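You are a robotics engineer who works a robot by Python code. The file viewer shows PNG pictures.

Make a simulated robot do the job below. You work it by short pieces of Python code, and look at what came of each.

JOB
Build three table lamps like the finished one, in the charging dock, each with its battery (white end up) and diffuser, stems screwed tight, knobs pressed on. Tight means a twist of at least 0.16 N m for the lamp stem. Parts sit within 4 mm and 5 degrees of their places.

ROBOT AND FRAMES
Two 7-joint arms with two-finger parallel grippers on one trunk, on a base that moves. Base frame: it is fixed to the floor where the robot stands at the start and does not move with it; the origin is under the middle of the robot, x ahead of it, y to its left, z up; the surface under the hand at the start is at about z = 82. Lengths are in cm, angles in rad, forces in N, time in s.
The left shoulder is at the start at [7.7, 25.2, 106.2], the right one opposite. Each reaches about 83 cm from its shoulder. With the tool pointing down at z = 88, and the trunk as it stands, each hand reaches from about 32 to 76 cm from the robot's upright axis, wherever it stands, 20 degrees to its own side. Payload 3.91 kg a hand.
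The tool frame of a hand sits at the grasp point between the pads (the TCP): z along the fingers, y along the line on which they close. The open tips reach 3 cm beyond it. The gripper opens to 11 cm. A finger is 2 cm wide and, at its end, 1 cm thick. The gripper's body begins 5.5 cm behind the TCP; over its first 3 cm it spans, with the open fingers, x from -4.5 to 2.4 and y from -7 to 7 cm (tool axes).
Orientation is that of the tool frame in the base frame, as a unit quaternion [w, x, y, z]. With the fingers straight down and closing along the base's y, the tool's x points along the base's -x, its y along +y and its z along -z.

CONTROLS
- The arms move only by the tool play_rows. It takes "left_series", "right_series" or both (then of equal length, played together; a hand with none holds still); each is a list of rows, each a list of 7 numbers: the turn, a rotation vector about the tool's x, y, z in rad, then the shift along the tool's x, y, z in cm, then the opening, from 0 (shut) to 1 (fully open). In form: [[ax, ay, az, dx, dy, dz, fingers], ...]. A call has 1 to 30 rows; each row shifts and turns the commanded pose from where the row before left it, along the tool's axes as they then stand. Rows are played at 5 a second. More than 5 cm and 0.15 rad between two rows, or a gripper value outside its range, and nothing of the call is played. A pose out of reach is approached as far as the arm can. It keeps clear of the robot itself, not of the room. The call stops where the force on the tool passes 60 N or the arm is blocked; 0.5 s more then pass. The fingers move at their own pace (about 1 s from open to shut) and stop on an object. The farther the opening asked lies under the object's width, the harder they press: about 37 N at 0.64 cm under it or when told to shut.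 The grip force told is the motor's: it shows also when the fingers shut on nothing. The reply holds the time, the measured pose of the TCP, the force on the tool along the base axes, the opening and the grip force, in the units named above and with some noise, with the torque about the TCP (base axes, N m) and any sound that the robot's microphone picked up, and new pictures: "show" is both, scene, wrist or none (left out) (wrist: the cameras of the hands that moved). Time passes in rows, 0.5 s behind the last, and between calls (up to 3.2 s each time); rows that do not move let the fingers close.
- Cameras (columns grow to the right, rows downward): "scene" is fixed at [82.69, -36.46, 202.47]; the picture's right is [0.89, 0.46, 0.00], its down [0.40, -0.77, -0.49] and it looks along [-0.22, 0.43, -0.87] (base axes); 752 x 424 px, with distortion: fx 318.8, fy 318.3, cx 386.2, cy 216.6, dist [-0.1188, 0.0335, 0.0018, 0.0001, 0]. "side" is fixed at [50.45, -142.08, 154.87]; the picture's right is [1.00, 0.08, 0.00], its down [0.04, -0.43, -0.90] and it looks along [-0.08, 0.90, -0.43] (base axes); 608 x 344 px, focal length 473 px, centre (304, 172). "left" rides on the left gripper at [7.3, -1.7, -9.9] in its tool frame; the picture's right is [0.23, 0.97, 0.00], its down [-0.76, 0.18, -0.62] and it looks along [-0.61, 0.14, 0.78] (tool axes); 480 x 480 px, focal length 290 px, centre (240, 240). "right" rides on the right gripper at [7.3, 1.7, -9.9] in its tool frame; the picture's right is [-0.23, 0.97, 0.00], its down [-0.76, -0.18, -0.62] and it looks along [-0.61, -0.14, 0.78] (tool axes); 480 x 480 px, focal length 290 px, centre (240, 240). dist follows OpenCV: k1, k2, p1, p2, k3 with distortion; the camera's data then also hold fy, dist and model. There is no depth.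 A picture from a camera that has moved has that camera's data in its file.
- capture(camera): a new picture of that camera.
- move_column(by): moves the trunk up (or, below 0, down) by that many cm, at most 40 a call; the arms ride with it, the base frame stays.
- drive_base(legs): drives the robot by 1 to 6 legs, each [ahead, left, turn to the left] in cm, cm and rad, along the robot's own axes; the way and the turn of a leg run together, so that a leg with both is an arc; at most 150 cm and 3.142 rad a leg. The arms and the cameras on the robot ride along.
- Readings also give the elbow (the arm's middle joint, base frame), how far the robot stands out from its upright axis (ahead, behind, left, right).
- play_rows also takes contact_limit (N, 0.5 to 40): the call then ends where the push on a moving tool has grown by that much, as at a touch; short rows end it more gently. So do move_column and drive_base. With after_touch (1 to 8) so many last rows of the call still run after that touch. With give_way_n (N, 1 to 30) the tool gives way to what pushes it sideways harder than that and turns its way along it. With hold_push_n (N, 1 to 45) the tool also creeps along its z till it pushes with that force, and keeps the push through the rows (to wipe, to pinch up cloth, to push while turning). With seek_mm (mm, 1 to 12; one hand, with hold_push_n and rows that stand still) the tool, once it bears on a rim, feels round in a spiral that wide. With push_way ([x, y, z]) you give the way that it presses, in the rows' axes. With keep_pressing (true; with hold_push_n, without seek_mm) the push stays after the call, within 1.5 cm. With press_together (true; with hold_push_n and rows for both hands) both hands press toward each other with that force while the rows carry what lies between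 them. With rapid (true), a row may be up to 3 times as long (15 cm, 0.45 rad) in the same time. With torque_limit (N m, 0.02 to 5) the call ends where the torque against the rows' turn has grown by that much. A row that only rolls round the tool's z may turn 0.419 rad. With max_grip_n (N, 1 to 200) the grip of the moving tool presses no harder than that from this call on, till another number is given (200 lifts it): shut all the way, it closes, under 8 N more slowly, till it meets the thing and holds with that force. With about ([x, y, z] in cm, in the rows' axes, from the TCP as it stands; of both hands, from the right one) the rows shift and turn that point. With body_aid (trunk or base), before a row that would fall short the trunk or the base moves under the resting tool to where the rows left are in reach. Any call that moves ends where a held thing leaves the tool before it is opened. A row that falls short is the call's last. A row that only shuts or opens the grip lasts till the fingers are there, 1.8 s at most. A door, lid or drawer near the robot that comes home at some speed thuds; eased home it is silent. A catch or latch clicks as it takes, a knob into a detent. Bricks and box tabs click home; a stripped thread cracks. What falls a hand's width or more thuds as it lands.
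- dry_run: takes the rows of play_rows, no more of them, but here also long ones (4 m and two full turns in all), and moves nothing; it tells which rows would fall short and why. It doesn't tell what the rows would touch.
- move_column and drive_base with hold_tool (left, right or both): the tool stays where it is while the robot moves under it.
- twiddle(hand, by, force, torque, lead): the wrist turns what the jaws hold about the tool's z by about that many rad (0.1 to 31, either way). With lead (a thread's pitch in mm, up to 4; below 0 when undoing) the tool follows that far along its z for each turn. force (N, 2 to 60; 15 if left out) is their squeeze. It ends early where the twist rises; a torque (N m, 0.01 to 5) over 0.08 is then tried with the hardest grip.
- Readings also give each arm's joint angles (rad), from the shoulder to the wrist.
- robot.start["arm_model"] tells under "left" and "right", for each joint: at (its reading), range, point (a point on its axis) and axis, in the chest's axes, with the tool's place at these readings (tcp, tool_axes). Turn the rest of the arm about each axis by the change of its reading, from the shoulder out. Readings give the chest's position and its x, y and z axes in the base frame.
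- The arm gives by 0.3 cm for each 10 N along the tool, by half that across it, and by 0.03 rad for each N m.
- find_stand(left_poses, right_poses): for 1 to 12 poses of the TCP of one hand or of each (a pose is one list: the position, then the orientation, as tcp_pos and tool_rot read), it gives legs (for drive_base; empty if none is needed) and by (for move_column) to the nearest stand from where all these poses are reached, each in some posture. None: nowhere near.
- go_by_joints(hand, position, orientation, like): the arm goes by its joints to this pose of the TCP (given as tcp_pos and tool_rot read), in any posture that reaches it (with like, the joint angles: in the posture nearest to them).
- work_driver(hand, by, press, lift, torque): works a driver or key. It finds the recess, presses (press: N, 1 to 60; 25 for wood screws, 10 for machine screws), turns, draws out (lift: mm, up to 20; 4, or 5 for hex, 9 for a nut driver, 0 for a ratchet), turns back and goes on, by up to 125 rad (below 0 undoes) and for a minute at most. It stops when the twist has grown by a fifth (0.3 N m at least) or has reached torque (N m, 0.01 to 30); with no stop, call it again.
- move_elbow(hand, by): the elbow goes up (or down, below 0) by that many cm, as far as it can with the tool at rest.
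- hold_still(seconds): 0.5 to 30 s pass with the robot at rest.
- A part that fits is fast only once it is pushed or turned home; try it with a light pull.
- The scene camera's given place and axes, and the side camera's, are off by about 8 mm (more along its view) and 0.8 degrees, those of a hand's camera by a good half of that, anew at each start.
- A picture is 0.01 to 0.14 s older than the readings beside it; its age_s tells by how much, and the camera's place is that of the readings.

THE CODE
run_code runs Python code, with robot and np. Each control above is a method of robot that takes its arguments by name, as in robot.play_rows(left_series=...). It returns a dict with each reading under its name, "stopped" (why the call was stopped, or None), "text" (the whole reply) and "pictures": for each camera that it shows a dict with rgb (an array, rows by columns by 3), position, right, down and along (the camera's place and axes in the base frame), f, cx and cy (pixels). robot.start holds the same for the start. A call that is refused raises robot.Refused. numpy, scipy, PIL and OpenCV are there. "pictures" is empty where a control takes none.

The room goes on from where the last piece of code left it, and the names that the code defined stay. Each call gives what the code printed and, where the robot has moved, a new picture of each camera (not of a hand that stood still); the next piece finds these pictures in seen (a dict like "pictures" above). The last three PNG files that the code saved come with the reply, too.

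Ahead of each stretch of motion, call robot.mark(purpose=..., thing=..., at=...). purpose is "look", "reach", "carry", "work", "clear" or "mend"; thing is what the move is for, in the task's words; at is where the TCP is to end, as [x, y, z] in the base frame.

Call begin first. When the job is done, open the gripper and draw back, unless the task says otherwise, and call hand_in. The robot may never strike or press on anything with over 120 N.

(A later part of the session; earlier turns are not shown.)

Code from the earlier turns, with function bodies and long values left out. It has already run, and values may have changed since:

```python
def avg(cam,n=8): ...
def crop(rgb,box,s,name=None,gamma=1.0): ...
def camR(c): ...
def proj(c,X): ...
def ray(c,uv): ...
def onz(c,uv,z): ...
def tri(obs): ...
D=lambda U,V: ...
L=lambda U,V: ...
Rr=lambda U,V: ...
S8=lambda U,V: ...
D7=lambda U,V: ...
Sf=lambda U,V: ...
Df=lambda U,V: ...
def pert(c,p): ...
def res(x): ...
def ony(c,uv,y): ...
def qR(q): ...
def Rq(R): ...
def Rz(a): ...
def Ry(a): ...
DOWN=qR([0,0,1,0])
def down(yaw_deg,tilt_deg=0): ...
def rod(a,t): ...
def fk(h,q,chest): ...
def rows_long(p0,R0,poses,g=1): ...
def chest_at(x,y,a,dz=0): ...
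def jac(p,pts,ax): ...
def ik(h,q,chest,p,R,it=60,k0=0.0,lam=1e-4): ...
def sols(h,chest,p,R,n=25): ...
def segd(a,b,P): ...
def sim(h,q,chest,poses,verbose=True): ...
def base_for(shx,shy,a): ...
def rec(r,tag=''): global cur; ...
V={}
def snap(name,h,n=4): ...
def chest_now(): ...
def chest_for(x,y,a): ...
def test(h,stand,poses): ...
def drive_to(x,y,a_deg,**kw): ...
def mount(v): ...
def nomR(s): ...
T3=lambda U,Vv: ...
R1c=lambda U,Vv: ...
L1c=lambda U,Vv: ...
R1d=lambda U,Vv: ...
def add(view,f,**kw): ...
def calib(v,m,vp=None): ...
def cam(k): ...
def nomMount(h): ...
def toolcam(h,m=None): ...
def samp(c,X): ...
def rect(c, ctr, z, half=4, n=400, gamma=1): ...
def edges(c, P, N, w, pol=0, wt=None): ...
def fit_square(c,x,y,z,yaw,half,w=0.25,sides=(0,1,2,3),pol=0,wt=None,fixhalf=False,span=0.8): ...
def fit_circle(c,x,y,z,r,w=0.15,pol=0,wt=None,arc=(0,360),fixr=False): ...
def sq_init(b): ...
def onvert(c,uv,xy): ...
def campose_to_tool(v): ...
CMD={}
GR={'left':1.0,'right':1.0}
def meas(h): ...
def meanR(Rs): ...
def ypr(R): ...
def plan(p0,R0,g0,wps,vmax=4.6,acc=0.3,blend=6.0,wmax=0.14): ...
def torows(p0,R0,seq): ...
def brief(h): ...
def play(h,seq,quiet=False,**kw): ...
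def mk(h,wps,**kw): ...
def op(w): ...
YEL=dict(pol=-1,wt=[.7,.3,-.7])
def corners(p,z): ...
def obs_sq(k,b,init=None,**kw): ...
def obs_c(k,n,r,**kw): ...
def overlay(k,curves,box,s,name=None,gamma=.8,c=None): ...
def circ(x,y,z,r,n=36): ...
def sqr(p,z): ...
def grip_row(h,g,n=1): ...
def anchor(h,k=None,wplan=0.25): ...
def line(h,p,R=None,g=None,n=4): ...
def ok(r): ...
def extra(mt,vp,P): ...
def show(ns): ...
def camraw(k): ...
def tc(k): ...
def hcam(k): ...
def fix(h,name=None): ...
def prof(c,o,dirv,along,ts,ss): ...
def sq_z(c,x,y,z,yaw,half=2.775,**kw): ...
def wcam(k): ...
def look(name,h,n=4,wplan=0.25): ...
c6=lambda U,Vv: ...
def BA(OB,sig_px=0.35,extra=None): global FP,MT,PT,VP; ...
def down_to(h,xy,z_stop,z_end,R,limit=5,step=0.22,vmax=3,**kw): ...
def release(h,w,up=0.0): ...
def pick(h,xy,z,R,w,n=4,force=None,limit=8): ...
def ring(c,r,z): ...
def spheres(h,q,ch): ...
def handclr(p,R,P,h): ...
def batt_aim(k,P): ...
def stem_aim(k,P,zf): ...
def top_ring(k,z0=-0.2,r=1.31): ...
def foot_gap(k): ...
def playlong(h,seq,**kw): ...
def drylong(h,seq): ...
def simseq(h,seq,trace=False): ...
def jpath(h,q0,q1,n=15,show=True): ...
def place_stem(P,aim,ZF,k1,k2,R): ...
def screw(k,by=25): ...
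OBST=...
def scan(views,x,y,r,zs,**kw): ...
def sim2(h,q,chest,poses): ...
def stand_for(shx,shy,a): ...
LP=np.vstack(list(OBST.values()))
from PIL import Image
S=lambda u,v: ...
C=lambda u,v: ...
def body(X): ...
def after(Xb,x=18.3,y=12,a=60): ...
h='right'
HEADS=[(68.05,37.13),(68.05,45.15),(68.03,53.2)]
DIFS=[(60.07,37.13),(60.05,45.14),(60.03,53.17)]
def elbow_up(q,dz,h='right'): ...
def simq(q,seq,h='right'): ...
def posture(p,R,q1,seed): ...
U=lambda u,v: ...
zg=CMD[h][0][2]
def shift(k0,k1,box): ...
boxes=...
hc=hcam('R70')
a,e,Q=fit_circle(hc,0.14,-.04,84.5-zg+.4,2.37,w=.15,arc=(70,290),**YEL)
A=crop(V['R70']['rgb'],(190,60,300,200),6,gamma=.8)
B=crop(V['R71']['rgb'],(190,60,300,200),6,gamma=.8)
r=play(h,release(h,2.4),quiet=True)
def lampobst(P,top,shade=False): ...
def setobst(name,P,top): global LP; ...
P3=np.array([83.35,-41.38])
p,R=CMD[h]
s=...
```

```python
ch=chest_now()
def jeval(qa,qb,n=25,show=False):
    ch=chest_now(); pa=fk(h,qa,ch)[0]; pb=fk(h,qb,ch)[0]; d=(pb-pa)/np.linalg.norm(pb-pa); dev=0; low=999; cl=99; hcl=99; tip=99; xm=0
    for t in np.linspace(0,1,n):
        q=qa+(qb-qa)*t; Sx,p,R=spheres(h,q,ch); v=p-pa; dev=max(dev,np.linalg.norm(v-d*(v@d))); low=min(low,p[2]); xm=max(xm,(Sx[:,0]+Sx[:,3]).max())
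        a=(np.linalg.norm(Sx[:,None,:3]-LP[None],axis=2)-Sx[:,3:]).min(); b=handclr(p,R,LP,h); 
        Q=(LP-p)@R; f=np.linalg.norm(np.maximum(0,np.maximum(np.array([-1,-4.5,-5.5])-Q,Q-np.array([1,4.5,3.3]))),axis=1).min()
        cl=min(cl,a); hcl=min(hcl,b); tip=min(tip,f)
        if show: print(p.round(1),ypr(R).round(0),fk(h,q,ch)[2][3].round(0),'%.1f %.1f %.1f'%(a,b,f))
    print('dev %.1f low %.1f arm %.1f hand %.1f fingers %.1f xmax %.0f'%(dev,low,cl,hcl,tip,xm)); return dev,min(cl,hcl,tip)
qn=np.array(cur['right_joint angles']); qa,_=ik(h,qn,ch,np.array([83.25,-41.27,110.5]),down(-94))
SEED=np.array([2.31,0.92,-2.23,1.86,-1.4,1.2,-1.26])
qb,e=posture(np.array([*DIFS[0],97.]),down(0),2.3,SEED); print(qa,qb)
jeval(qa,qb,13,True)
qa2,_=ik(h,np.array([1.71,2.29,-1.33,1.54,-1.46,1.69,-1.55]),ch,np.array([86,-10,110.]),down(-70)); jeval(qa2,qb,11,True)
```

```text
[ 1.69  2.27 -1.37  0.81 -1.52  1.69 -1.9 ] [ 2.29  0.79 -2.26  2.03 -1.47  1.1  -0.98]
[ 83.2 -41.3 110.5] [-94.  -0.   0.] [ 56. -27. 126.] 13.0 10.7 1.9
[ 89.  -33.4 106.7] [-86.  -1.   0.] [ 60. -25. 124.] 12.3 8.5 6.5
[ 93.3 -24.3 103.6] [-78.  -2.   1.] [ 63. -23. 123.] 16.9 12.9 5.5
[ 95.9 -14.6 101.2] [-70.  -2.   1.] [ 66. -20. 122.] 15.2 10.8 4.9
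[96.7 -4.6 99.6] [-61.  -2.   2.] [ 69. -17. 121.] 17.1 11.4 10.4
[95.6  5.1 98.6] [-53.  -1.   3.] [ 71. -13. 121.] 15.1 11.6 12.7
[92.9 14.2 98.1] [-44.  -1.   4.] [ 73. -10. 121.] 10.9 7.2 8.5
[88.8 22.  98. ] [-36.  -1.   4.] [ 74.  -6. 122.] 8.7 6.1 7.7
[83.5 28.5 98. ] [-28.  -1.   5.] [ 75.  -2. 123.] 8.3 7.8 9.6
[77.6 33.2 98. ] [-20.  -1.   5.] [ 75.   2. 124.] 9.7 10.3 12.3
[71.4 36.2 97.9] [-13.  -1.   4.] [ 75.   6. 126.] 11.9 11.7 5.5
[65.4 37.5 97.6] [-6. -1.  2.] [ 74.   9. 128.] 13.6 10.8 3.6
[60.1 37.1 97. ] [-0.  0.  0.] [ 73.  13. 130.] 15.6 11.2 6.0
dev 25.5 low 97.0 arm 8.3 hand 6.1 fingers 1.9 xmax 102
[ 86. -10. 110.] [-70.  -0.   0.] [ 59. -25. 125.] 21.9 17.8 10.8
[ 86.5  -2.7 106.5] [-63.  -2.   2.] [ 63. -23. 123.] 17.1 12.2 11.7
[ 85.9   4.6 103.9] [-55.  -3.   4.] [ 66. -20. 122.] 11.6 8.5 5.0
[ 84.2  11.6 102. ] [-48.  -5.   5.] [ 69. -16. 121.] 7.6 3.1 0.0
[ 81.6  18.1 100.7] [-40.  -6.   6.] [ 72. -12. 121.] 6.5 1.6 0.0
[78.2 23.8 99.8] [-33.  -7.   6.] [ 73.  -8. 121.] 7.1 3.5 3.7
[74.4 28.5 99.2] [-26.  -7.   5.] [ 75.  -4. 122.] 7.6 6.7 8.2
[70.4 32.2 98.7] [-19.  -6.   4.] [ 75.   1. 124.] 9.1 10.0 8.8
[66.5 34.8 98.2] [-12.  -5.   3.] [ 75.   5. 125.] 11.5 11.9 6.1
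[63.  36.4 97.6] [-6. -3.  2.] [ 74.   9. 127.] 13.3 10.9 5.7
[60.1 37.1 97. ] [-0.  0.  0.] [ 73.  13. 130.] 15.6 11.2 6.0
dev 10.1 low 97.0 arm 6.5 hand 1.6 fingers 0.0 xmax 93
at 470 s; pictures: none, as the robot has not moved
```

```python
def to_tray(xy,zh,w,thing,zg,zup=111.5,q1=2.3,yaw=0,name=None):
    p,R=CMD[h]
    wp=[([p[0],p[1],zup],R,None)]
    if p[1]<-22: wp+=[([86,-12,max(110,zup-.5)],None,None)]
    wp+=[([86.5,19,109],down(-45),op(w))]
    s=mk(h,wp,blend=[3,10,12]); g=simseq(h,s)
    if g<1.5: print('NOT PLAYED'); return False
    robot.mark(purpose='reach',thing=thing,at=[float(xy[0]),float(xy[1]),float(zg)])
    r=playlong(h,s)
    if not ok(r): return False
    if name: look(name,h,3)
    ph=np.array([*xy,zh],float); qb,e=posture(ph,down(yaw),q1,SEED)
    dev,cl=jeval(np.array(cur['right_joint angles']),qb)
    if dev>12 or cl<2.5 or e>.002: print('JOINT MOVE NOT PLAYED',e); return False
    r=rec(robot.go_by_joints(hand=h,position=list(map(float,ph)),orientation=[float(v) for v in Rq(down(yaw))],like=[float(v) for v in qb]),'joints'); brief(h)
    print('left',cur['left_tcp_pos'],cur['left_wrist_force'])
    return ok(r)
if to_tray(DIFS[0],97.5,5.8,'diffuser',87.3,name='R72'):
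    c=look('R73',h,4); print(CMD[h][0],ypr(CMD[h][1]))
    for xy in DIFS[:2]:
        print('out',fit_circle(c,*xy,87.68,2.1,w=.2,pol=-1)[:2],'in',fit_circle(c,*xy,87.68,1.8,w=.2,pol=1)[:2])
    overlay('R73',[circ(*DIFS[0],87.68,2.1),circ(*DIFS[0],87.68,1.8),circ(*DIFS[0],82.3,2.1)],np.array([160,40,420,220]),5,'a.png',c=c)
    Image.fromarray(crop(V['R72']['rgb'],(0,0,480,480),2,gamma=.8)).save('b.png')
```

```text
sim: rows 18 q [ 1.64  1.47 -1.11  1.65 -1.58  1.79 -1.14] elb [ 73.4  -8.1 121.2] arm gap 5.1 hand gap {'lamp': 9.3, 'dock': 11.7, 'tray': 33.0, 'L3': 2.8} err 0.001 | every row is in reach
t=474.4 tcp [ 86.73  19.14 108.84] ypr [-45.54  -0.3   -0.12] F [0.0, 0.1, -0.9] T [0.02, -0.01, -0.02] w 5.82 grip 0.1 elb [73.43, -7.85, 121.03] q [ 1.58  1.46 -1.04  1.64 -1.59  1.81 -1.13] chest [19.16, 14.06, 121.91]
  >> right joints allow a turn about the tool's z of: [4.014, -1.745]
  rows 18 err [ 0.23  0.14 -0.16] [-0.12  0.3  -0.54]
dev 5.4 low 97.5 arm 9.4 hand 9.8 fingers 5.1 xmax 93
t=477.1 tcp [60.05 37.15 97.5 ] ypr [0.11 0.11 0.  ] F [-0.5, -0.2, -0.3] T [-0.03, 0.0, 0.01] w 5.82 grip 0.1 elb [72.99, 11.86, 128.4] q [ 2.23  0.82 -2.18  2.02 -1.49  1.16 -0.98] chest [18.96, 13.99, 122.05]
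left [14.38, 55.35, 123.12] [0.4, 0.0, 0.5]
[60.12 37.11 97.48] [ 0.08  0.14 -0.02]
out (array([60.  , 37.03,  2.13]), np.float64(0.013522893396971991)) in (array([60.01, 37.03,  1.83]), np.float64(0.012702939225392784))
out (array([59.97, 45.06,  2.14]), np.float64(0.009953042937374867)) in (array([59.98, 45.05,  1.82]), np.float64(0.009695634737899583))
at 477 s; pictures: scene, right, side, a.png, b.png
```

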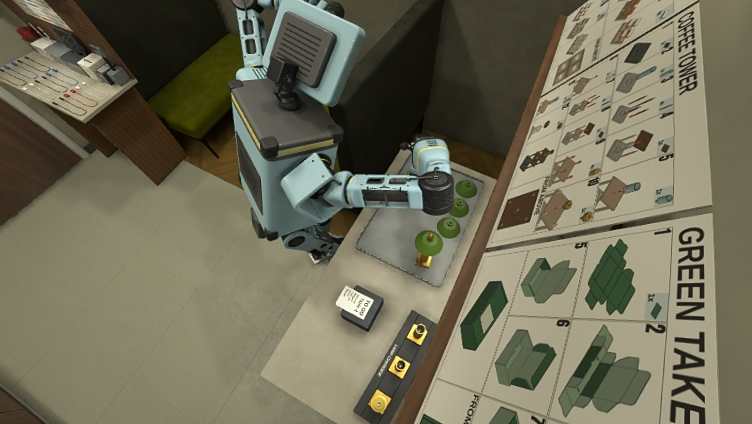

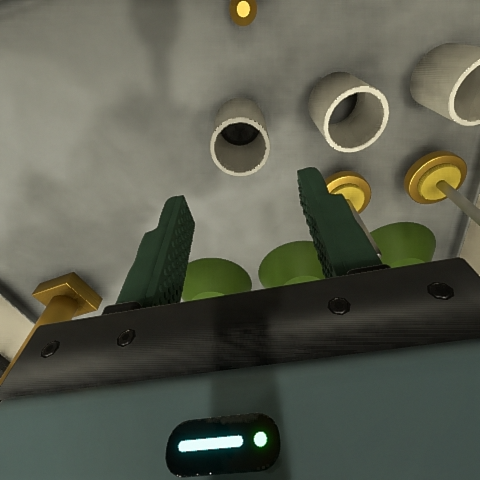

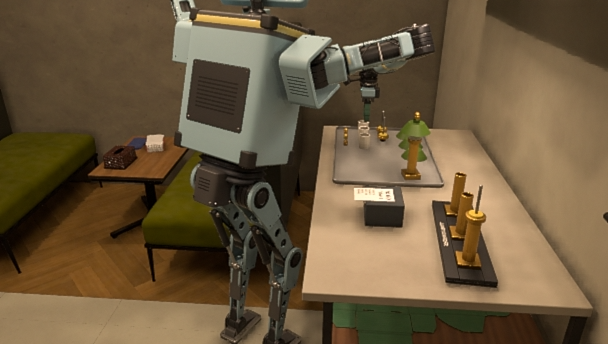

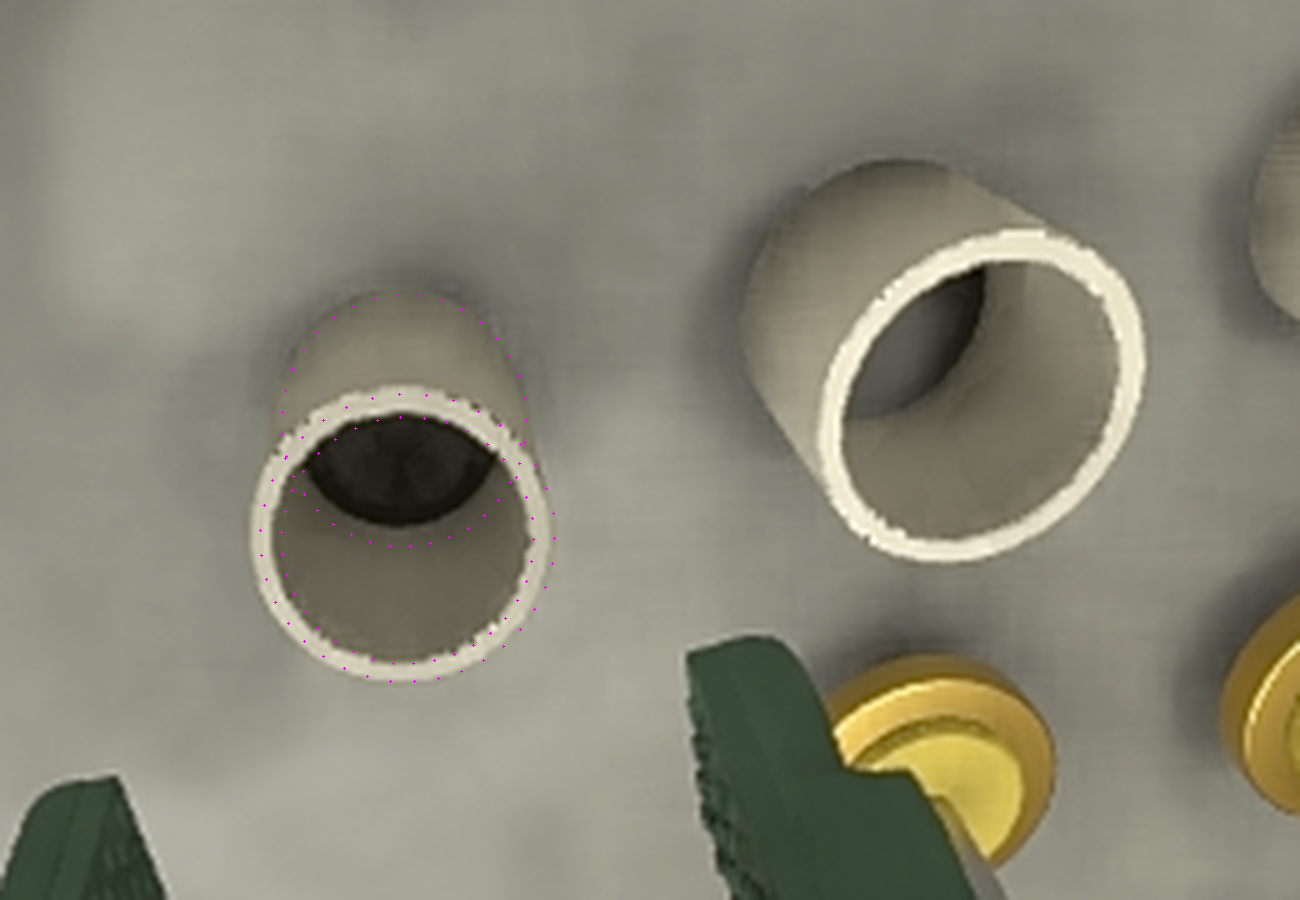

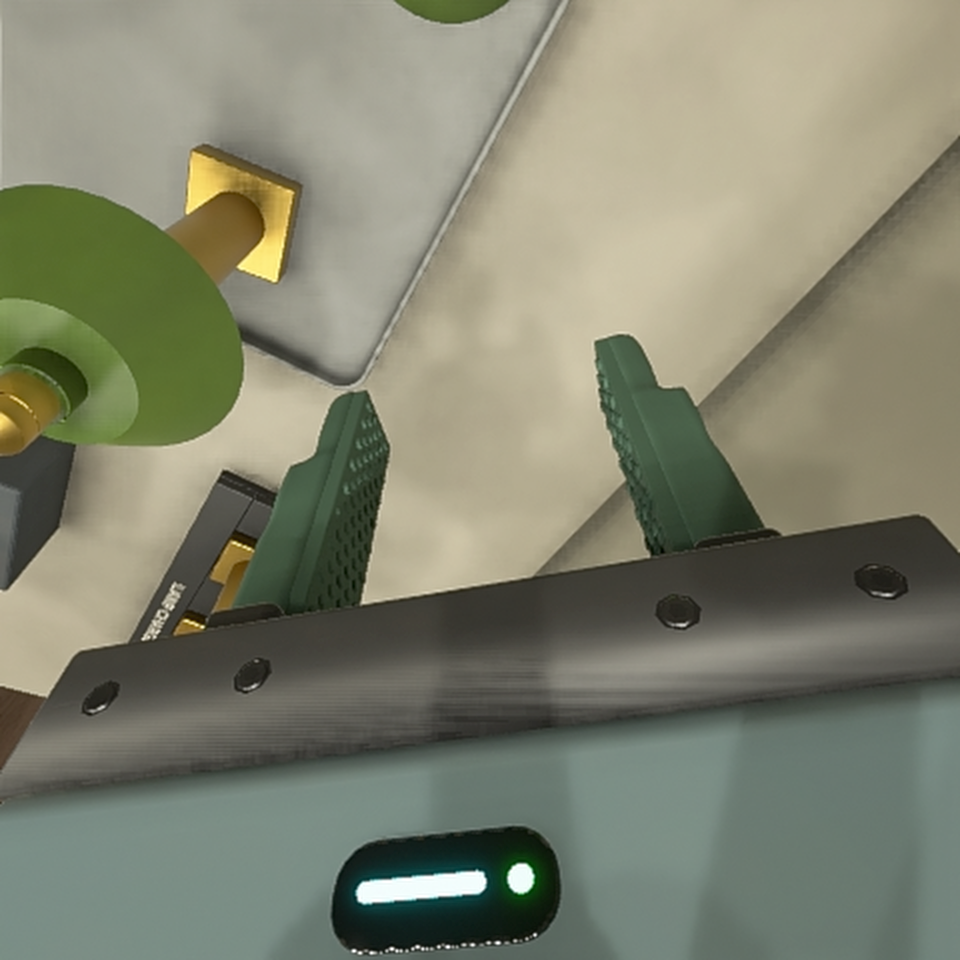

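```python
def take(xy,zpre,zg,w,force,yaw=0,n=4,wpre=None):
    s=mk(h,[([*xy,zpre],down(yaw),None if wpre is None else op(wpre))],vmax=3); g=simseq(h,s+[(np.array([*xy,zg]),down(yaw),.2)])
    if g<1.0: print('NOT PLAYED'); return False
    play(h,s,quiet=True); fix(h); print(CMD[h][0])
    return pick(h,xy,zg,down(yaw),w,n=n,force=force)
OBST['tray']=np.vstack([ring(p_,.35,92.55) for p_ in HEADS[1:]]+[ring(p_,2.1,87.7) for p_ in DIFS[1:]]); LP=np.vstack(list(OBST.values()))
print(take((60.02,37.04),92.0,87.5,5.6,15))
c=look('R74',h,3); zg=CMD[h][0][2]; print(zg)
hc=hcam('R74'); 
a,e,Q=fit_circle(hc,0,0,87.68-zg,2.13,w=.25,pol=-1,arc=(125,235),fixr=True); print('out',a,e)
b,e,Q=fit_circle(hc,0,0,87.68-zg,1.82,w=.25,pol=1,arc=(125,235),fixr=True); print('in',b,e)
overlay('R74',[circ(a[0],a[1],87.68-zg,a[2]),circ(a[0],a[1],82.3-zg,a[2])],np.array([150,100,340,300]),5,'a.png',c=hc);
```

```text
sim: rows 6 q [ 2.03  0.75 -2.26  1.93 -1.67  0.99 -0.93] elb [ 72.9  14.8 123.6] arm gap 8.9 hand gap {'lamp': 18.1, 'dock': 50.1, 'tray': 5.3, 'L3': 72.0} err 0.001 | every row is in reach
[59.94 37.09 91.97]
t=480.7 tcp [59.89 36.92 87.57] ypr [0.11 0.11 0.  ] F [-0.2, 0.7, -0.6] T [0.04, -0.01, 0.0] w 5.69 grip 0.0 elb [73.17, 14.01, 122.57] q [ 1.98  0.78 -2.19  1.93 -1.7   1.04 -0.93] chest [18.98, 14.01, 122.06]
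  >> right joints allow a turn about the tool's z of: [4.014, -2.094]
  rows 4 err [-0.13 -0.12  0.07] [-0.   -0.11  0.11]
t=482.1 tcp [59.9  36.92 87.58] ypr [0.11 0.11 0.  ] F [-0.3, -0.6, 0.1] T [-0.02, -0.02, 0.03] w 4.19 grip 14.5 elb [73.21, 14.23, 122.43] q [ 1.98  0.78 -2.19  1.93 -1.7   1.04 -0.93] chest [18.97, 14.0, 122.06]
  >> right joints allow a turn about the tool's z of: [4.014, -2.094]
  rows 1 err [-0.12 -0.12  0.08] [-0.   -0.11  0.11]
True
87.55774047219766
out [-0.06 -0.02  2.13] 0.010734449177025596
in [-0.03 -0.02  1.82] 0.013650081655241175
at 482 s; pictures: scene, right, side, a.png
```

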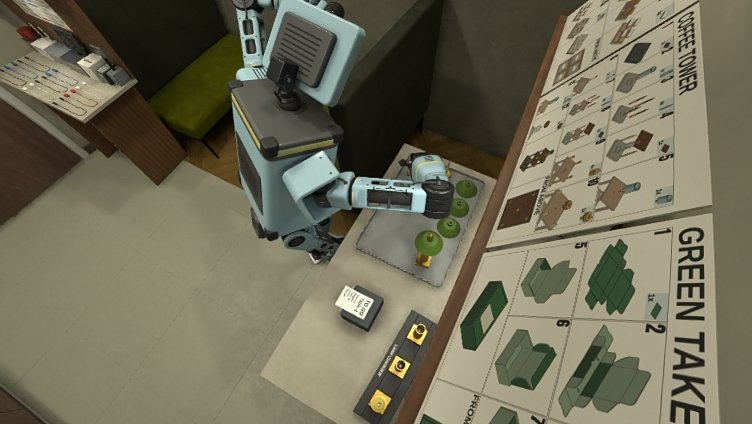

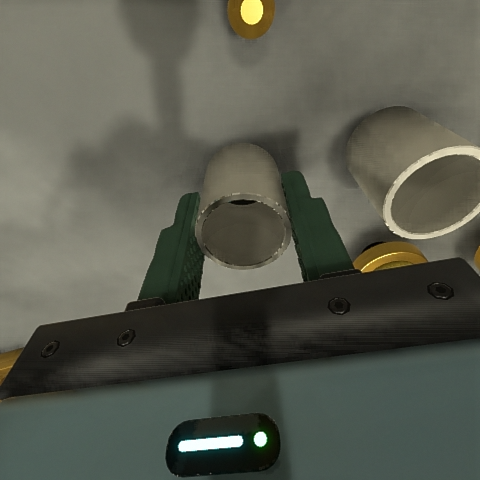

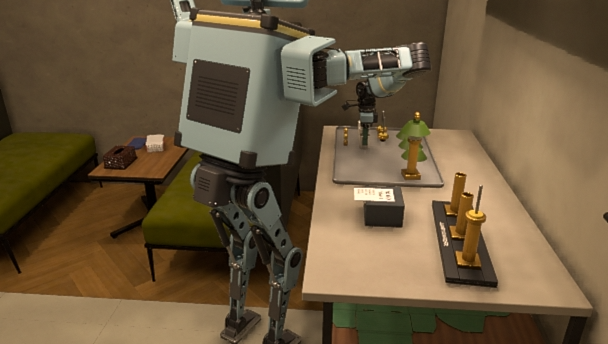

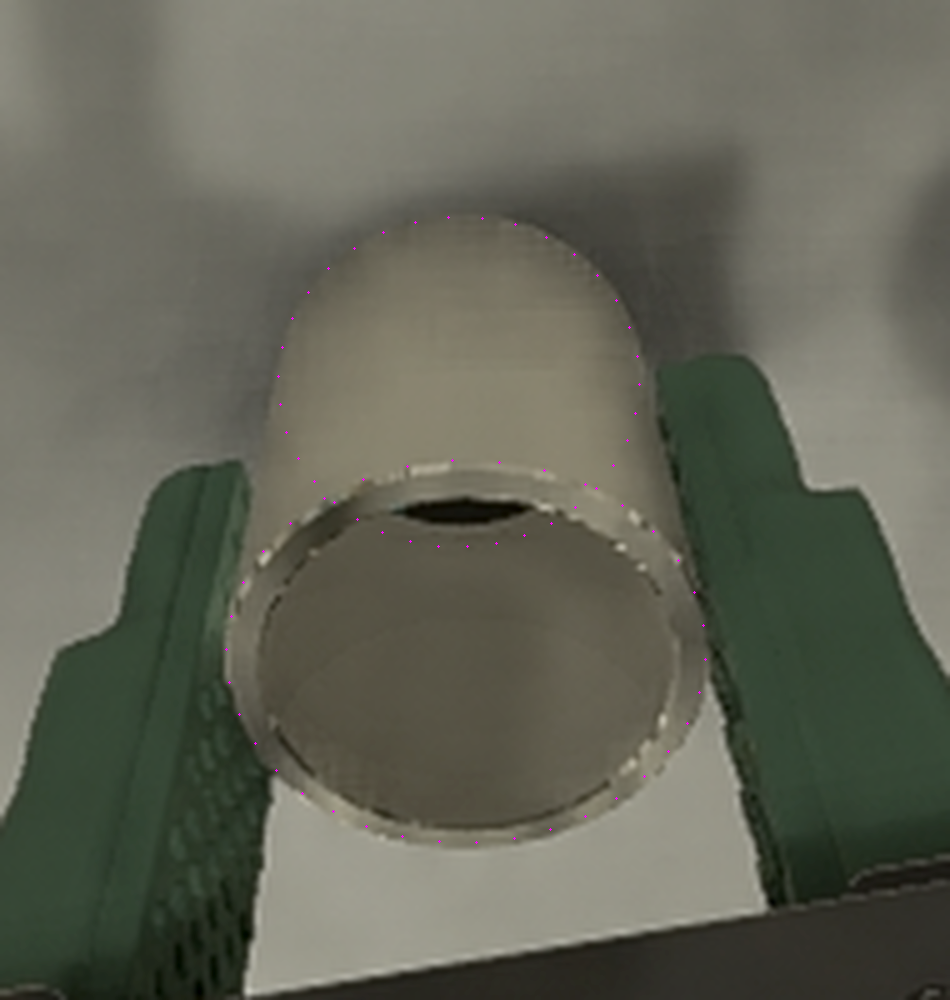

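```python
def to_dock(P,zlift,zh,thing,zend,zmid=108,xm=87,yaw=-94,blend=[7,12,10]):
    p=CMD[h][0]
    wp=[([p[0],p[1],zlift],None,None),([xm,18,zmid],None,None)]
    if P[1]<-22: wp+=[([86,-12,zh],None,None)]
    wp+=[([P[0],P[1],zh],down(yaw),None)]
    s=mk(h,wp,blend=blend); g=simseq(h,s)
    if g<1.5: print('NOT PLAYED'); return False
    robot.mark(purpose='carry',thing=thing,at=[float(P[0]),float(P[1]),float(zend)])
    r=playlong(h,s); print('left',cur['left_tcp_pos'],cur['left_wrist_force']); return ok(r)
if to_dock(P3,102,112.4,'diffuser',102.5):
    c=look('R75',h,4); p,R=CMD[h]; print(p,ypr(R)); hc=hcam('R75')
    a,e,Q=fit_circle(hc,0,0,87.68-zg,2.13,w=.2,arc=(0,360),fixr=True); print('dif out',a,e)
    b,e,Q=fit_circle(c,*P3,97.27,2.37,w=.25,arc=(0,180),fixr=True,**YEL); print('disc',b,e)
    l,e,Q=fit_circle(c,*P3,97.87,1.63,w=.2,arc=(0,180),fixr=True); print('led',l,e)
    overlay('R75',[circ(*b[:2],97.27,2.37),circ(*l[:2],97.87,1.63)],np.array([190,70,300,190]),9,'a.png',c=c)
```

```text
sim: rows 26 q [ 1.83  2.2  -1.14  0.76 -1.85  1.86 -1.93] elb [ 57.6 -26.3 123.4] arm gap 9.3 hand gap {'lamp': 7.4, 'dock': 21.0, 'tray': 5.5, 'L3': 12.6} err 0.001 | every row is in reach
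t=487.8 tcp [ 83.2  -41.53 112.2 ] ypr [-94.13   0.01   0.16] F [1.3, -0.3, 1.1] T [-0.01, -0.02, -0.01] w 4.17 grip 14.3 elb [56.78, -26.55, 126.65] q [ 1.63  2.26 -1.34  0.77 -1.48  1.71 -1.92] chest [19.32, 14.03, 121.73]
  >> right joints allow a turn about the tool's z of: [4.887, -1.047]
  rows 26 err [-0.15 -0.15 -0.2 ] [ 0.16 -0.01 -0.13]
left [14.4, 55.35, 123.12] [0.5, -0.3, 0.2]
[ 83.21 -41.51 112.12] [-94.16   0.     0.23]
dif out [ 0.03 -0.02  2.13] 0.011783340462110825
disc [ 83.28 -41.44   2.37] 0.00917121529162479
led [ 83.27 -41.4    1.63] 0.01943234924241244
at 488 s; pictures: scene, right, side, a.png
```

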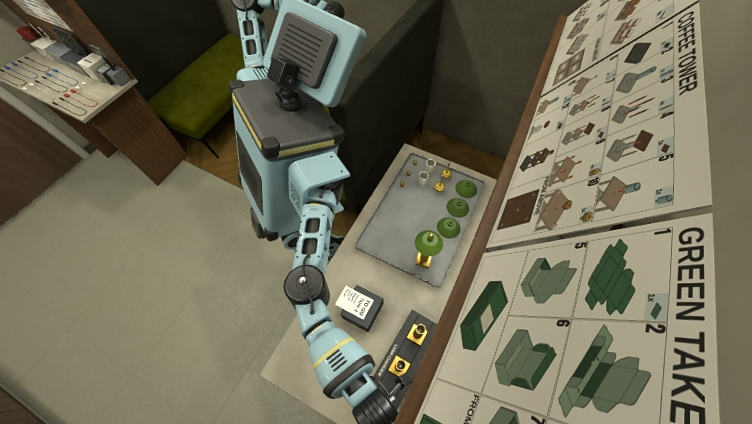

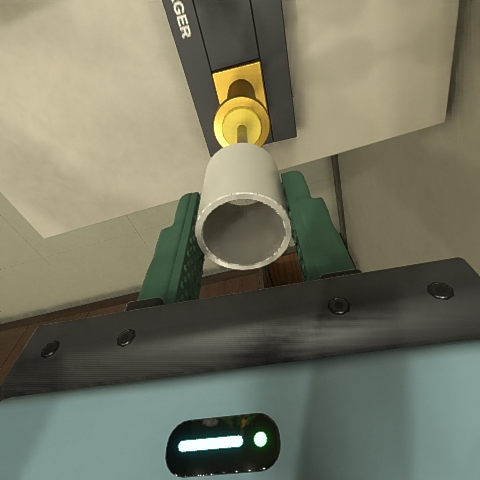

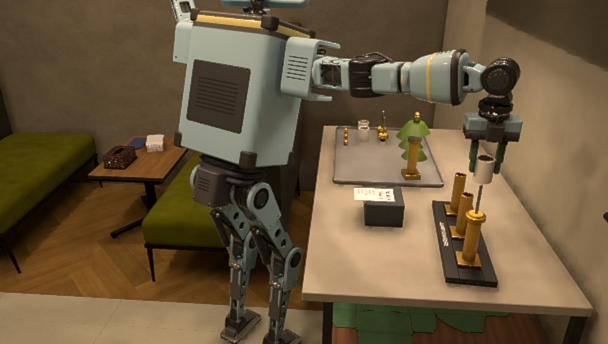

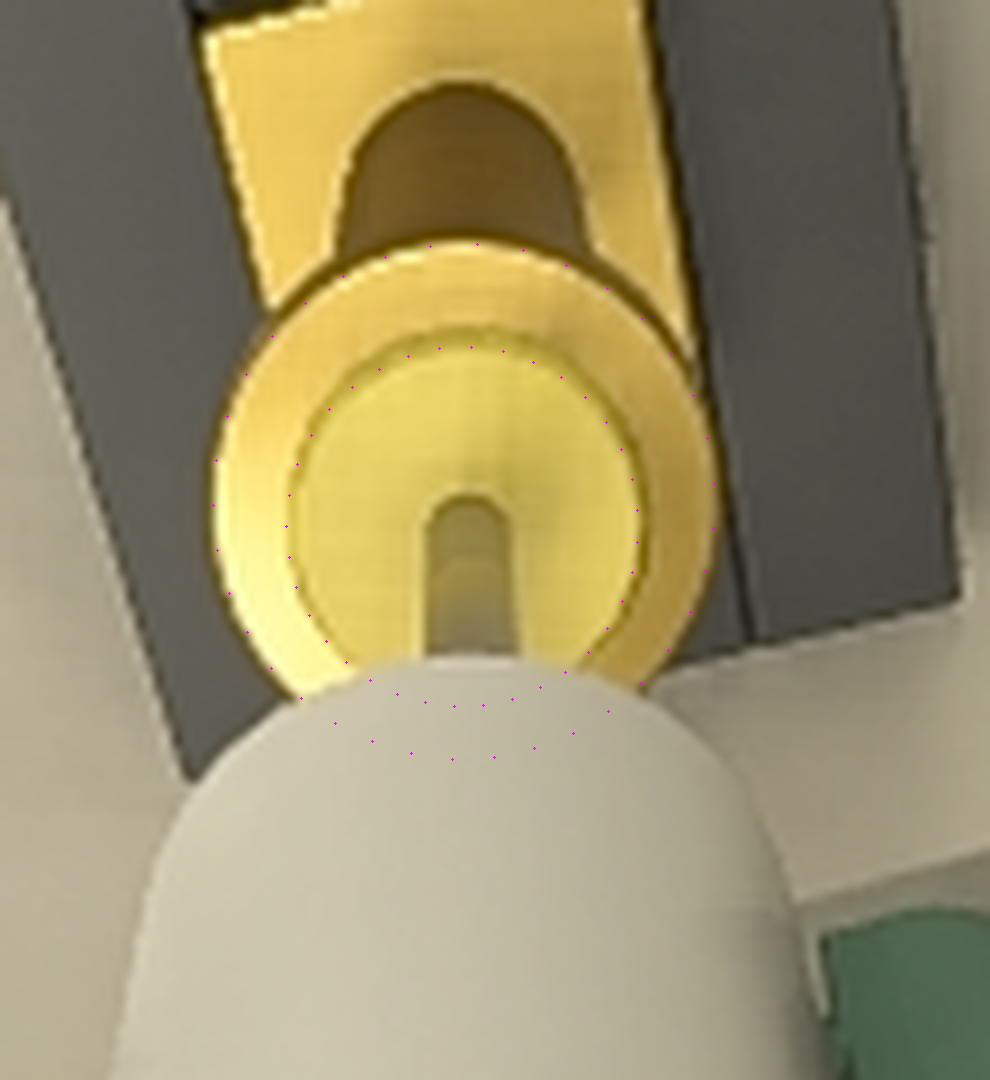

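```python
tgt=np.array([83.29,-41.44])
play(h,mk(h,[([*tgt,104.3],down(-94),None)],vmax=3),quiet=True)
c=look('R76',h,4); p,R=CMD[h]; print(p,ypr(R),cur['right_wrist_force']); hc=hcam('R76')
d,e,Q=fit_circle(hc,0,0,82.3-zg,2.11,w=.2,arc=(110,250),fixr=True,pol=-1,wt=[0,0,1]); print('dif bottom',d,e)
b,e,Q=fit_circle(hc,0,0,97.27-p[2],2.37,w=.25,arc=(125,235),fixr=True,**YEL); print('disc',b,e)
overlay('R76',[circ(*b[:2],97.27-p[2],2.37),circ(*d[:2],82.3-zg,2.11)],np.array([190,100,300,200]),10,'a.png',c=hc);
```

```text
[ 83.19 -41.39 104.32] [-94.16  -0.17  -0.07] [0.9, 0.5, -1.0]
dif bottom [-0.12  0.01  2.11] 0.009372486974886796
disc [-0.07  0.05  2.37] 0.008639198607207632
at 489 s; pictures: scene, right, side, a.png
```

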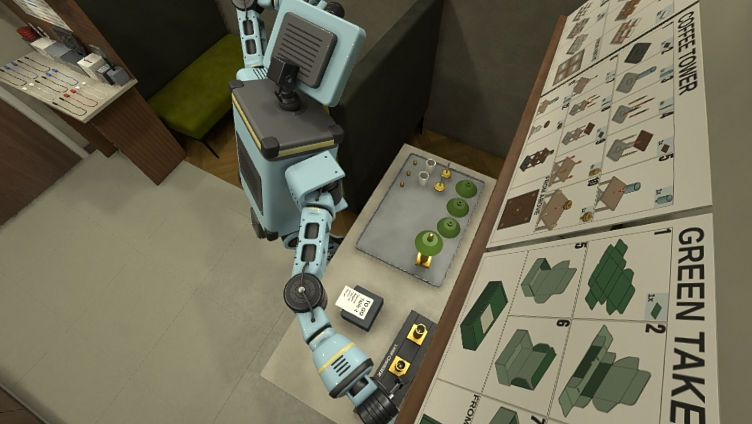

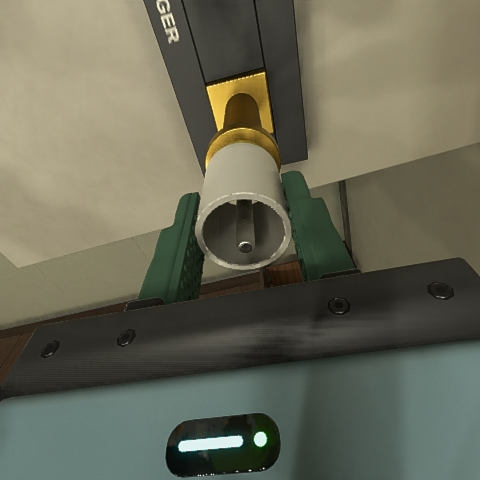

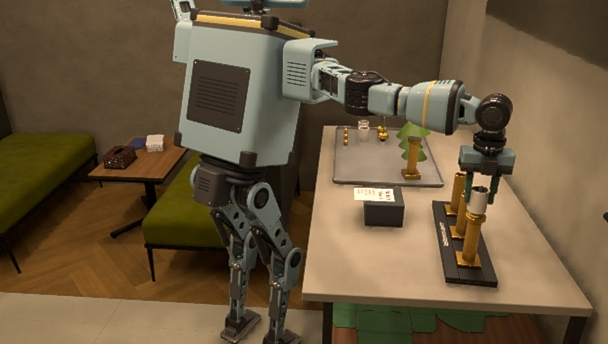

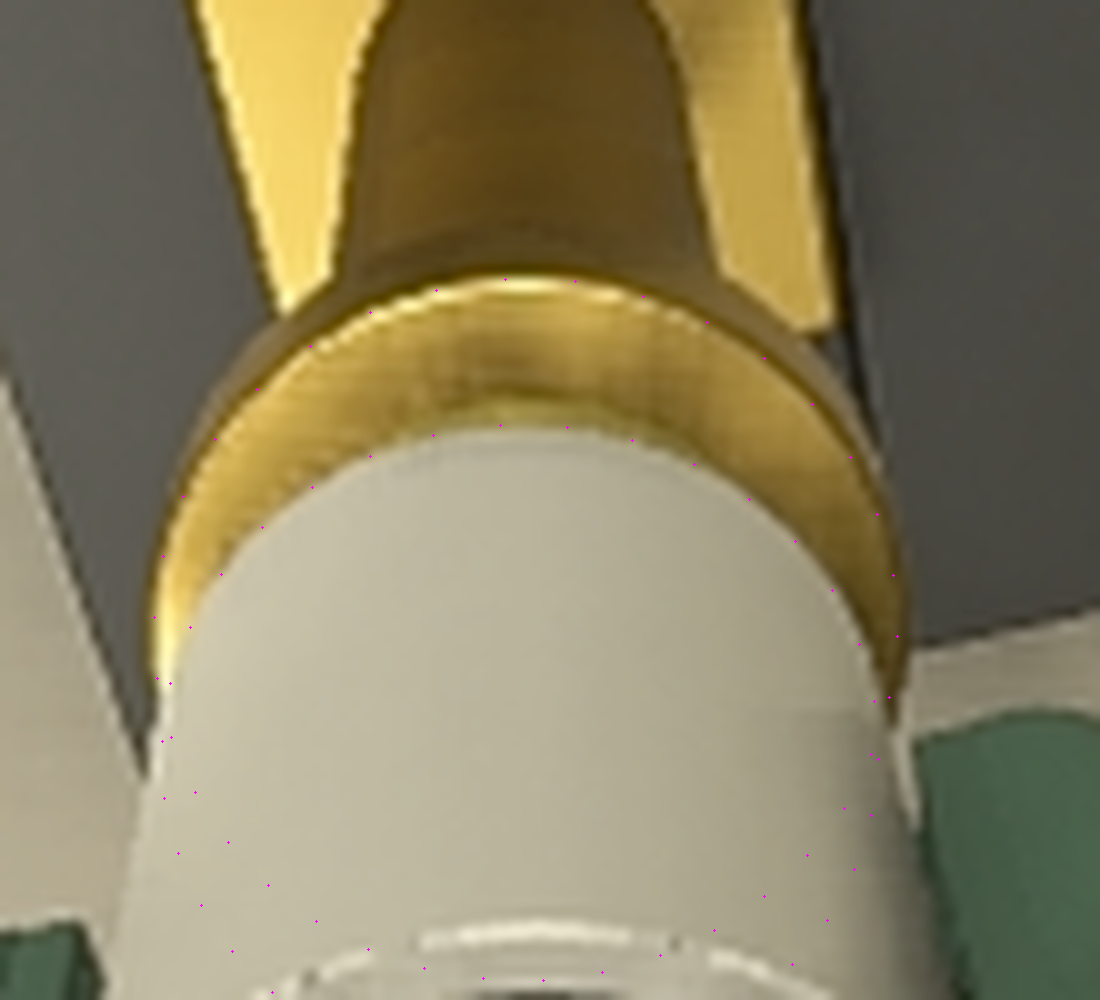

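```python
def lower(dxy_hand,zend,limit=4,step=.22):
    p,R=CMD[h]; t=p+R@DOWN.T@np.array([*dxy_hand,0]); g=GR[h]
    zs=np.arange(p[2]-step,zend-1e-6,-step)
    return play(h,[(np.array([t[0],t[1],z]),R,g) for z in zs],contact_limit=limit)
r=lower((0.03,0.04),102.0)
c=look('R77',h,3); p,R=CMD[h]; print(p); hc=hcam('R77')
d,e,Q=fit_circle(hc,0,0,82.3-zg,2.11,w=.2,arc=(110,250),fixr=True,pol=-1,wt=[0,0,1]); print('dif bottom',d,e)
b,e,Q=fit_circle(hc,0,0,97.27-p[2],2.37,w=.2,arc=(125,235),fixr=True,**YEL); print('disc',b,e)
crop(V['R77']['rgb'],(180,110,310,280),6,'a.png',gamma=.8);
```

```text
t=491.5 tcp [ 83.28 -41.46 102.83] ypr [-94.21  -0.25  -0.07] F [0.1, 0.8, 0.0] T [-0.03, -0.02, 0.0] w 4.17 grip 14.7 elb [55.95, -27.42, 121.9] q [ 1.85  2.28 -1.57  0.85 -1.55  1.57 -1.87] chest [19.16, 14.03, 121.99]
  >> right joints allow a turn about the tool's z of: [4.887, -1.047] | stopped in row 9 (right hand): the force on the tool changed by as much as was asked; the commanded pose now lies on the row's line, as far along as the tool got
  rows 10 err [ 0.05 -0.04  0.71] [-0.    0.08 -0.05]
[ 83.27 -41.45 102.81]
dif bottom [-0.12 -0.    2.11] 0.01119355795668353
disc [-0.1   0.02  2.37] 0.006719125087932376
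at 492 s; pictures: scene, right, side, a.png
```

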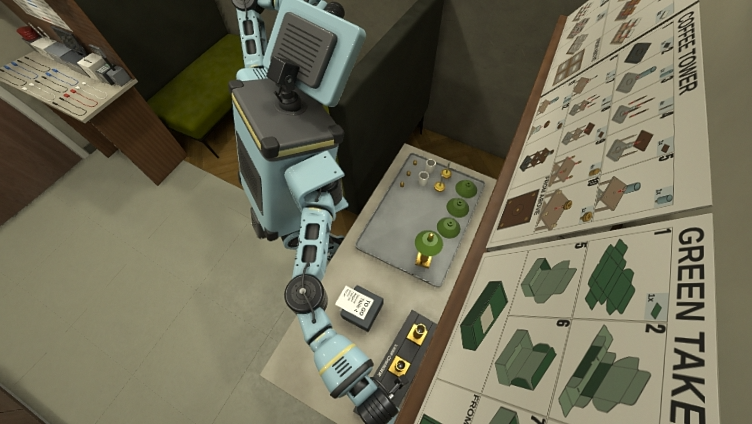

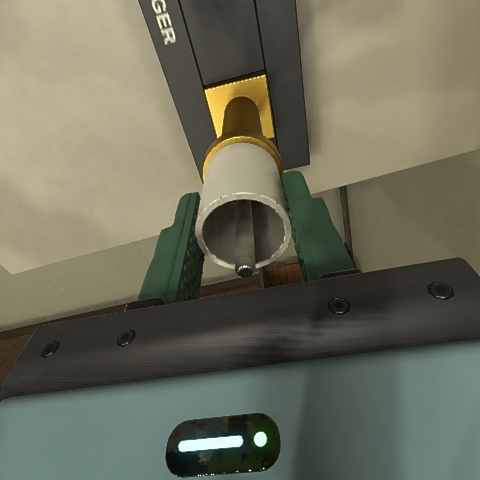

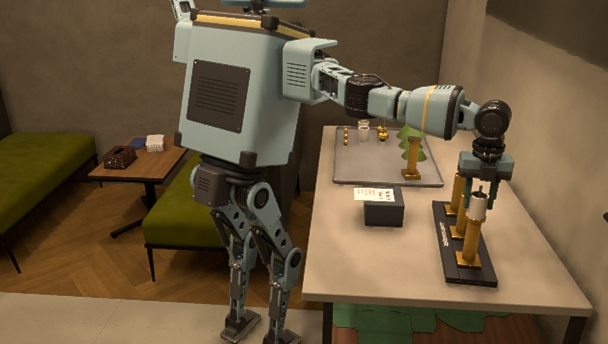

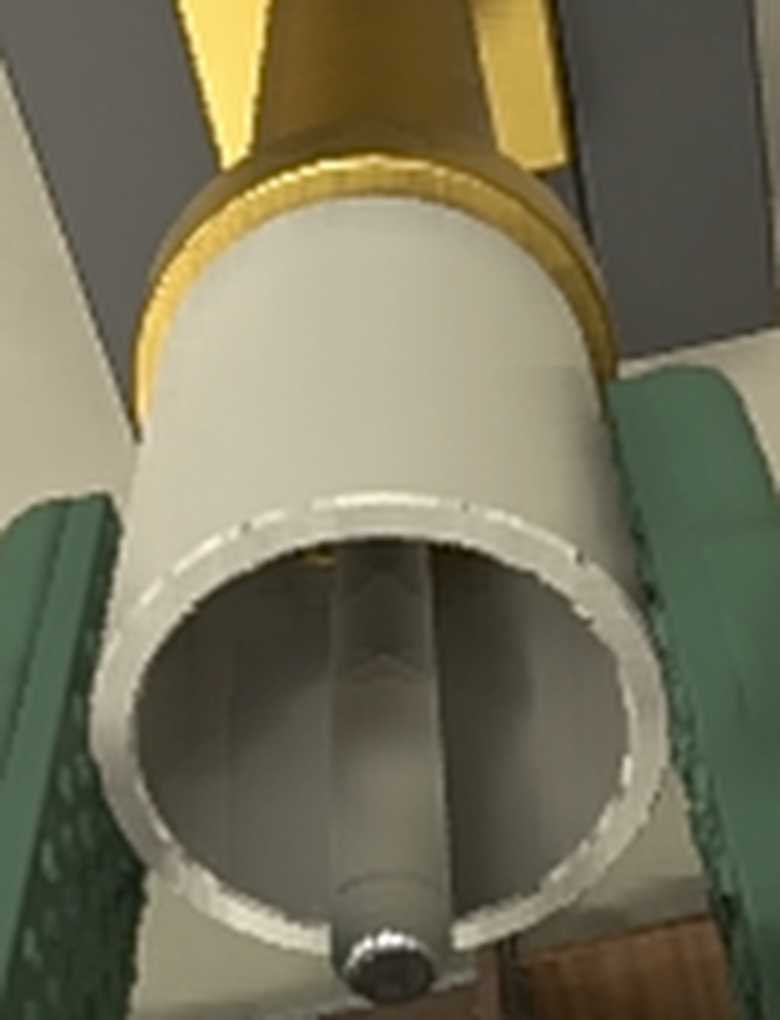

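```python
robot.mark(purpose='work',thing='diffuser',at=[83.27,-41.45,102.6])
r=play(h,grip_row(h,0.0,5),hold_push_n=7); print(r.get('right_mean force'))
c=look('R78',h,4); p,R=CMD[h]; print(p); hc=hcam('R78')
d,e,Q=fit_circle(hc,0,0,82.3-zg,2.11,w=.2,arc=(110,250),fixr=True,pol=-1,wt=[0,0,1]); print('dif bottom',d,e)
b,e,Q=fit_circle(hc,0,0,97.27-102.81,2.37,w=.2,arc=(125,235),fixr=True,**YEL); print('disc',b,e)
print(shift('R77','R78',(232,258,256,280)),shift('R77','R78',(215,188,275,204)),shift('R77','R78',(218,92,262,110)))
Image.fromarray(np.hstack([crop(V[k]['rgb'],(190,120,300,285),6,gamma=.8) for k in('R77','R78')])).save('a.png')
```

```text
t=492.7 tcp [ 83.26 -41.44 102.82] ypr [-94.13  -0.09  -0.24] F [-0.7, -1.5, 7.8] T [0.0, 0.01, 0.0] w 4.17 grip 14.4 elb [55.95, -27.42, 121.9] q [ 1.85  2.28 -1.57  0.85 -1.55  1.57 -1.87] chest [19.16, 14.1, 121.95]
  >> right joints allow a turn about the tool's z of: [4.887, -1.047]
  rows 5 err [-0.01  0.01  0.01] [-0.16 -0.11  0.07]
[0.34, -0.49, 5.74]
[ 83.25 -41.43 102.8 ]
dif bottom [-0.12  0.01  2.11] 0.011121468041105143
disc [-0.09  0.03  2.37] 0.005521713410004736
(array([0.64, 0.17]), 0.9912) (array([ 0.16, -0.05]), 0.9957) (array([-0.12,  0.13]), 0.9996)
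at 493 s; pictures: scene, side, a.png
```

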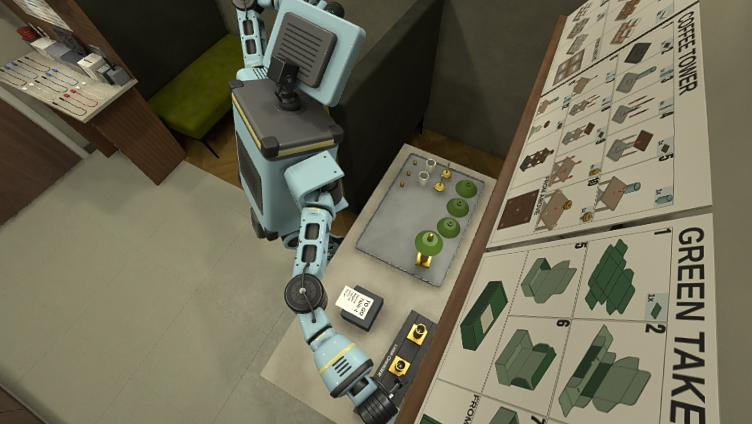

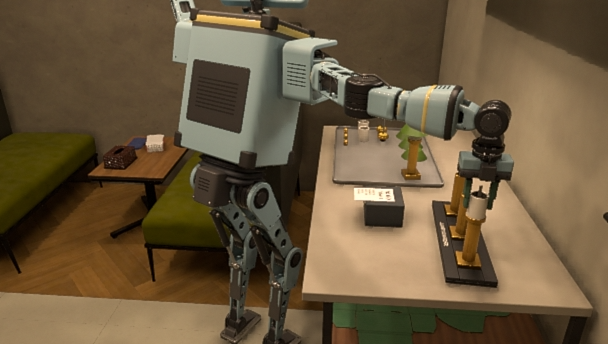

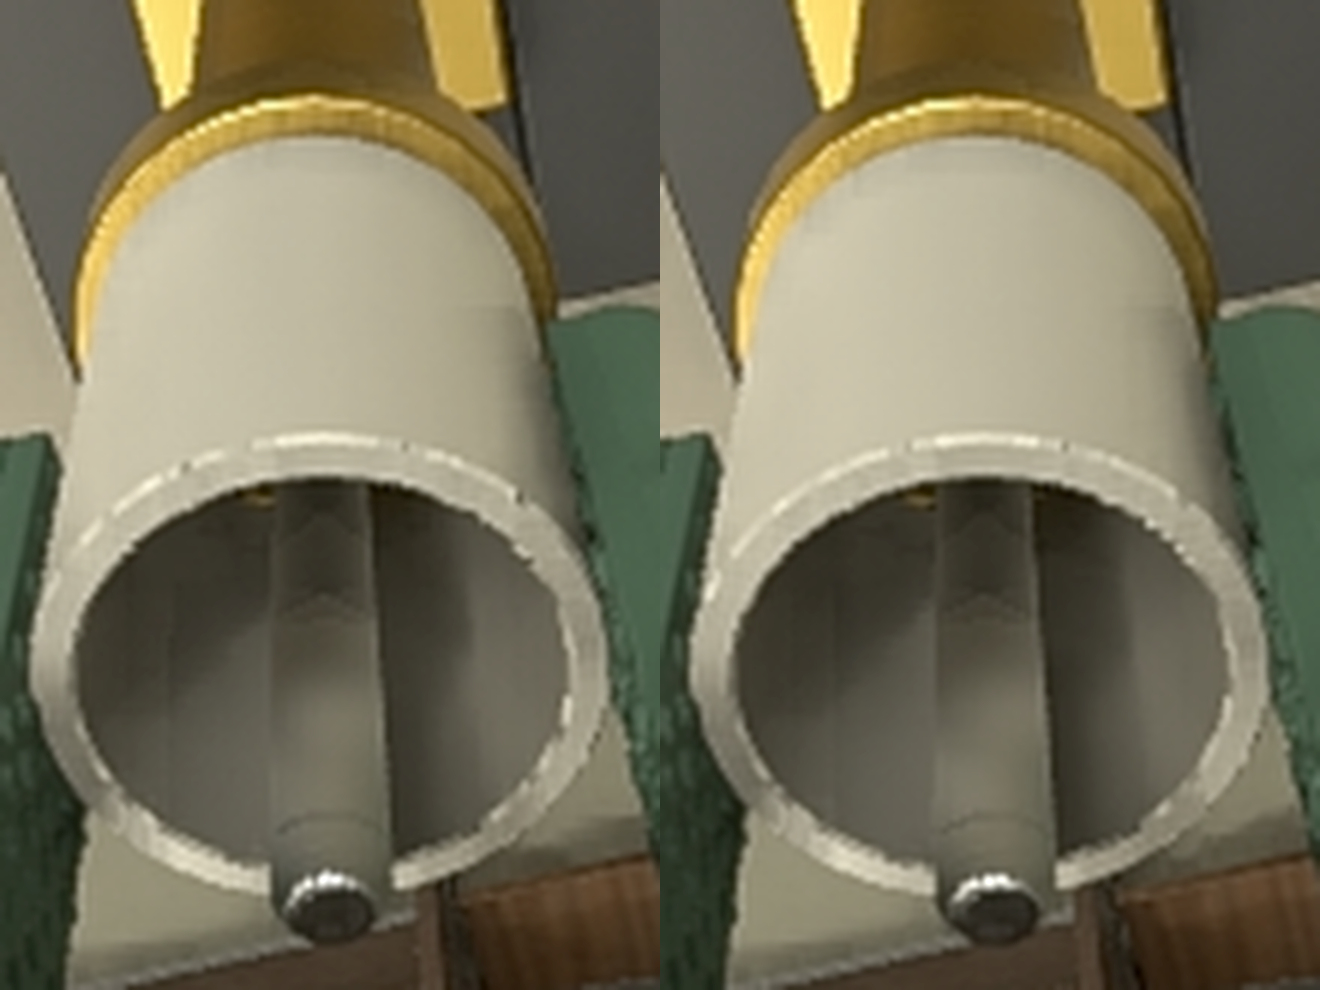

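```python
snap('R79',h,12)
ims=[crop(V[k]['rgb'],(215,190,275,225),16,gamma=.5) for k in('R74','R79')]
Image.fromarray(np.vstack(ims)).save('a.png')
# tube top: free radius at two distances
for z in (87.5,87.68,87.9):
    a=fit_circle(wcam('R73'),60.0,37.03,z,2.13,w=.15,pol=-1)[0]; b=fit_circle(hcam('R75'),0,0,z-zg,2.13,w=.15)[0]; a2=fit_circle(wcam('R73'),60.0,37.03,z,1.82,w=.15,pol=1)[0]; b2=fit_circle(hcam('R75'),0,0,z-zg,1.82,w=.12,pol=1)[0]
    print(z,'far',a.round(3),a2.round(3),'near',b.round(3),b2.round(3))
np.set_printoptions(precision=3)
for z in (82.0,82.15,82.3): print(z,fit_circle(hcam('R75'),0,0,z-zg,2.11,w=.2,arc=(105,255),pol=-1,wt=[0,0,1])[:2],fit_circle(hcam('R76'),0,0,z-zg,2.11,w=.2,arc=(105,255),pol=-1,wt=[0,0,1])[:2])
for z in (84.3,84.5,84.7): print(z,'disc',fit_circle(hcam('R64'),0.13,0,z-88.9,2.37,w=.15,arc=(70,290),**YEL)[0],fit_circle(wcam('R75'),83.28,-41.44,z+12.78,2.37,w=.15,arc=(-20,200),**YEL)[0],fit_circle(hcam('R76'),-.07,0,z+12.78-104.32,2.37,w=.15,arc=(100,260),**YEL)[0])
np.set_printoptions(precision=2)
snap('S79','side',10)
Image.fromarray(np.hstack([crop(V['S79']['rgb'],(458,186,498,236),14,gamma=.7),crop(V['S79']['rgb'],(395,105,435,155),14,gamma=.7)])).save('b.png')
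```

```text
87.5 far [60.07 37.02  2.14] [60.08 37.02  1.85] near [ 0.13 -0.05  2.2 ] [ 0.1  -0.04  1.87]
87.68 far [60.   37.03  2.13] [60.01 37.03  1.83] near [-0.01 -0.02  2.16] [-0.03 -0.01  1.84]
87.9 far [59.92 37.05  2.1 ] [59.93 37.05  1.81] near [-0.17  0.01  2.11] [-0.19  0.02  1.8 ]
82.0 (array([ 0.084, -0.041,  2.201]), np.float64(0.007142778185527332)) (array([ 0.105, -0.04 ,  2.222]), np.float64(0.007105236615839505))
82.15 (array([ 0.011, -0.025,  2.18 ]), np.float64(0.007055311357190508)) (array([ 0.03 , -0.025,  2.201]), np.float64(0.0070487701760182375))
82.3 (array([-0.063, -0.01 ,  2.16 ]), np.float64(0.007019746553443396)) (array([-0.043, -0.01 ,  2.181]), np.float64(0.006828410493228798))
84.3 disc [ 0.237 -0.071  2.404] [ 83.267 -41.512   2.404] [0.011 0.034 2.389]
84.5 disc [ 0.13  -0.049  2.372] [ 83.283 -41.452   2.385] [-0.077  0.051  2.362]
84.7 disc [ 0.023 -0.027  2.34 ] [ 83.299 -41.392   2.366] [-0.165  0.069  2.335]
at 493 s; pictures: a.png, b.png
```

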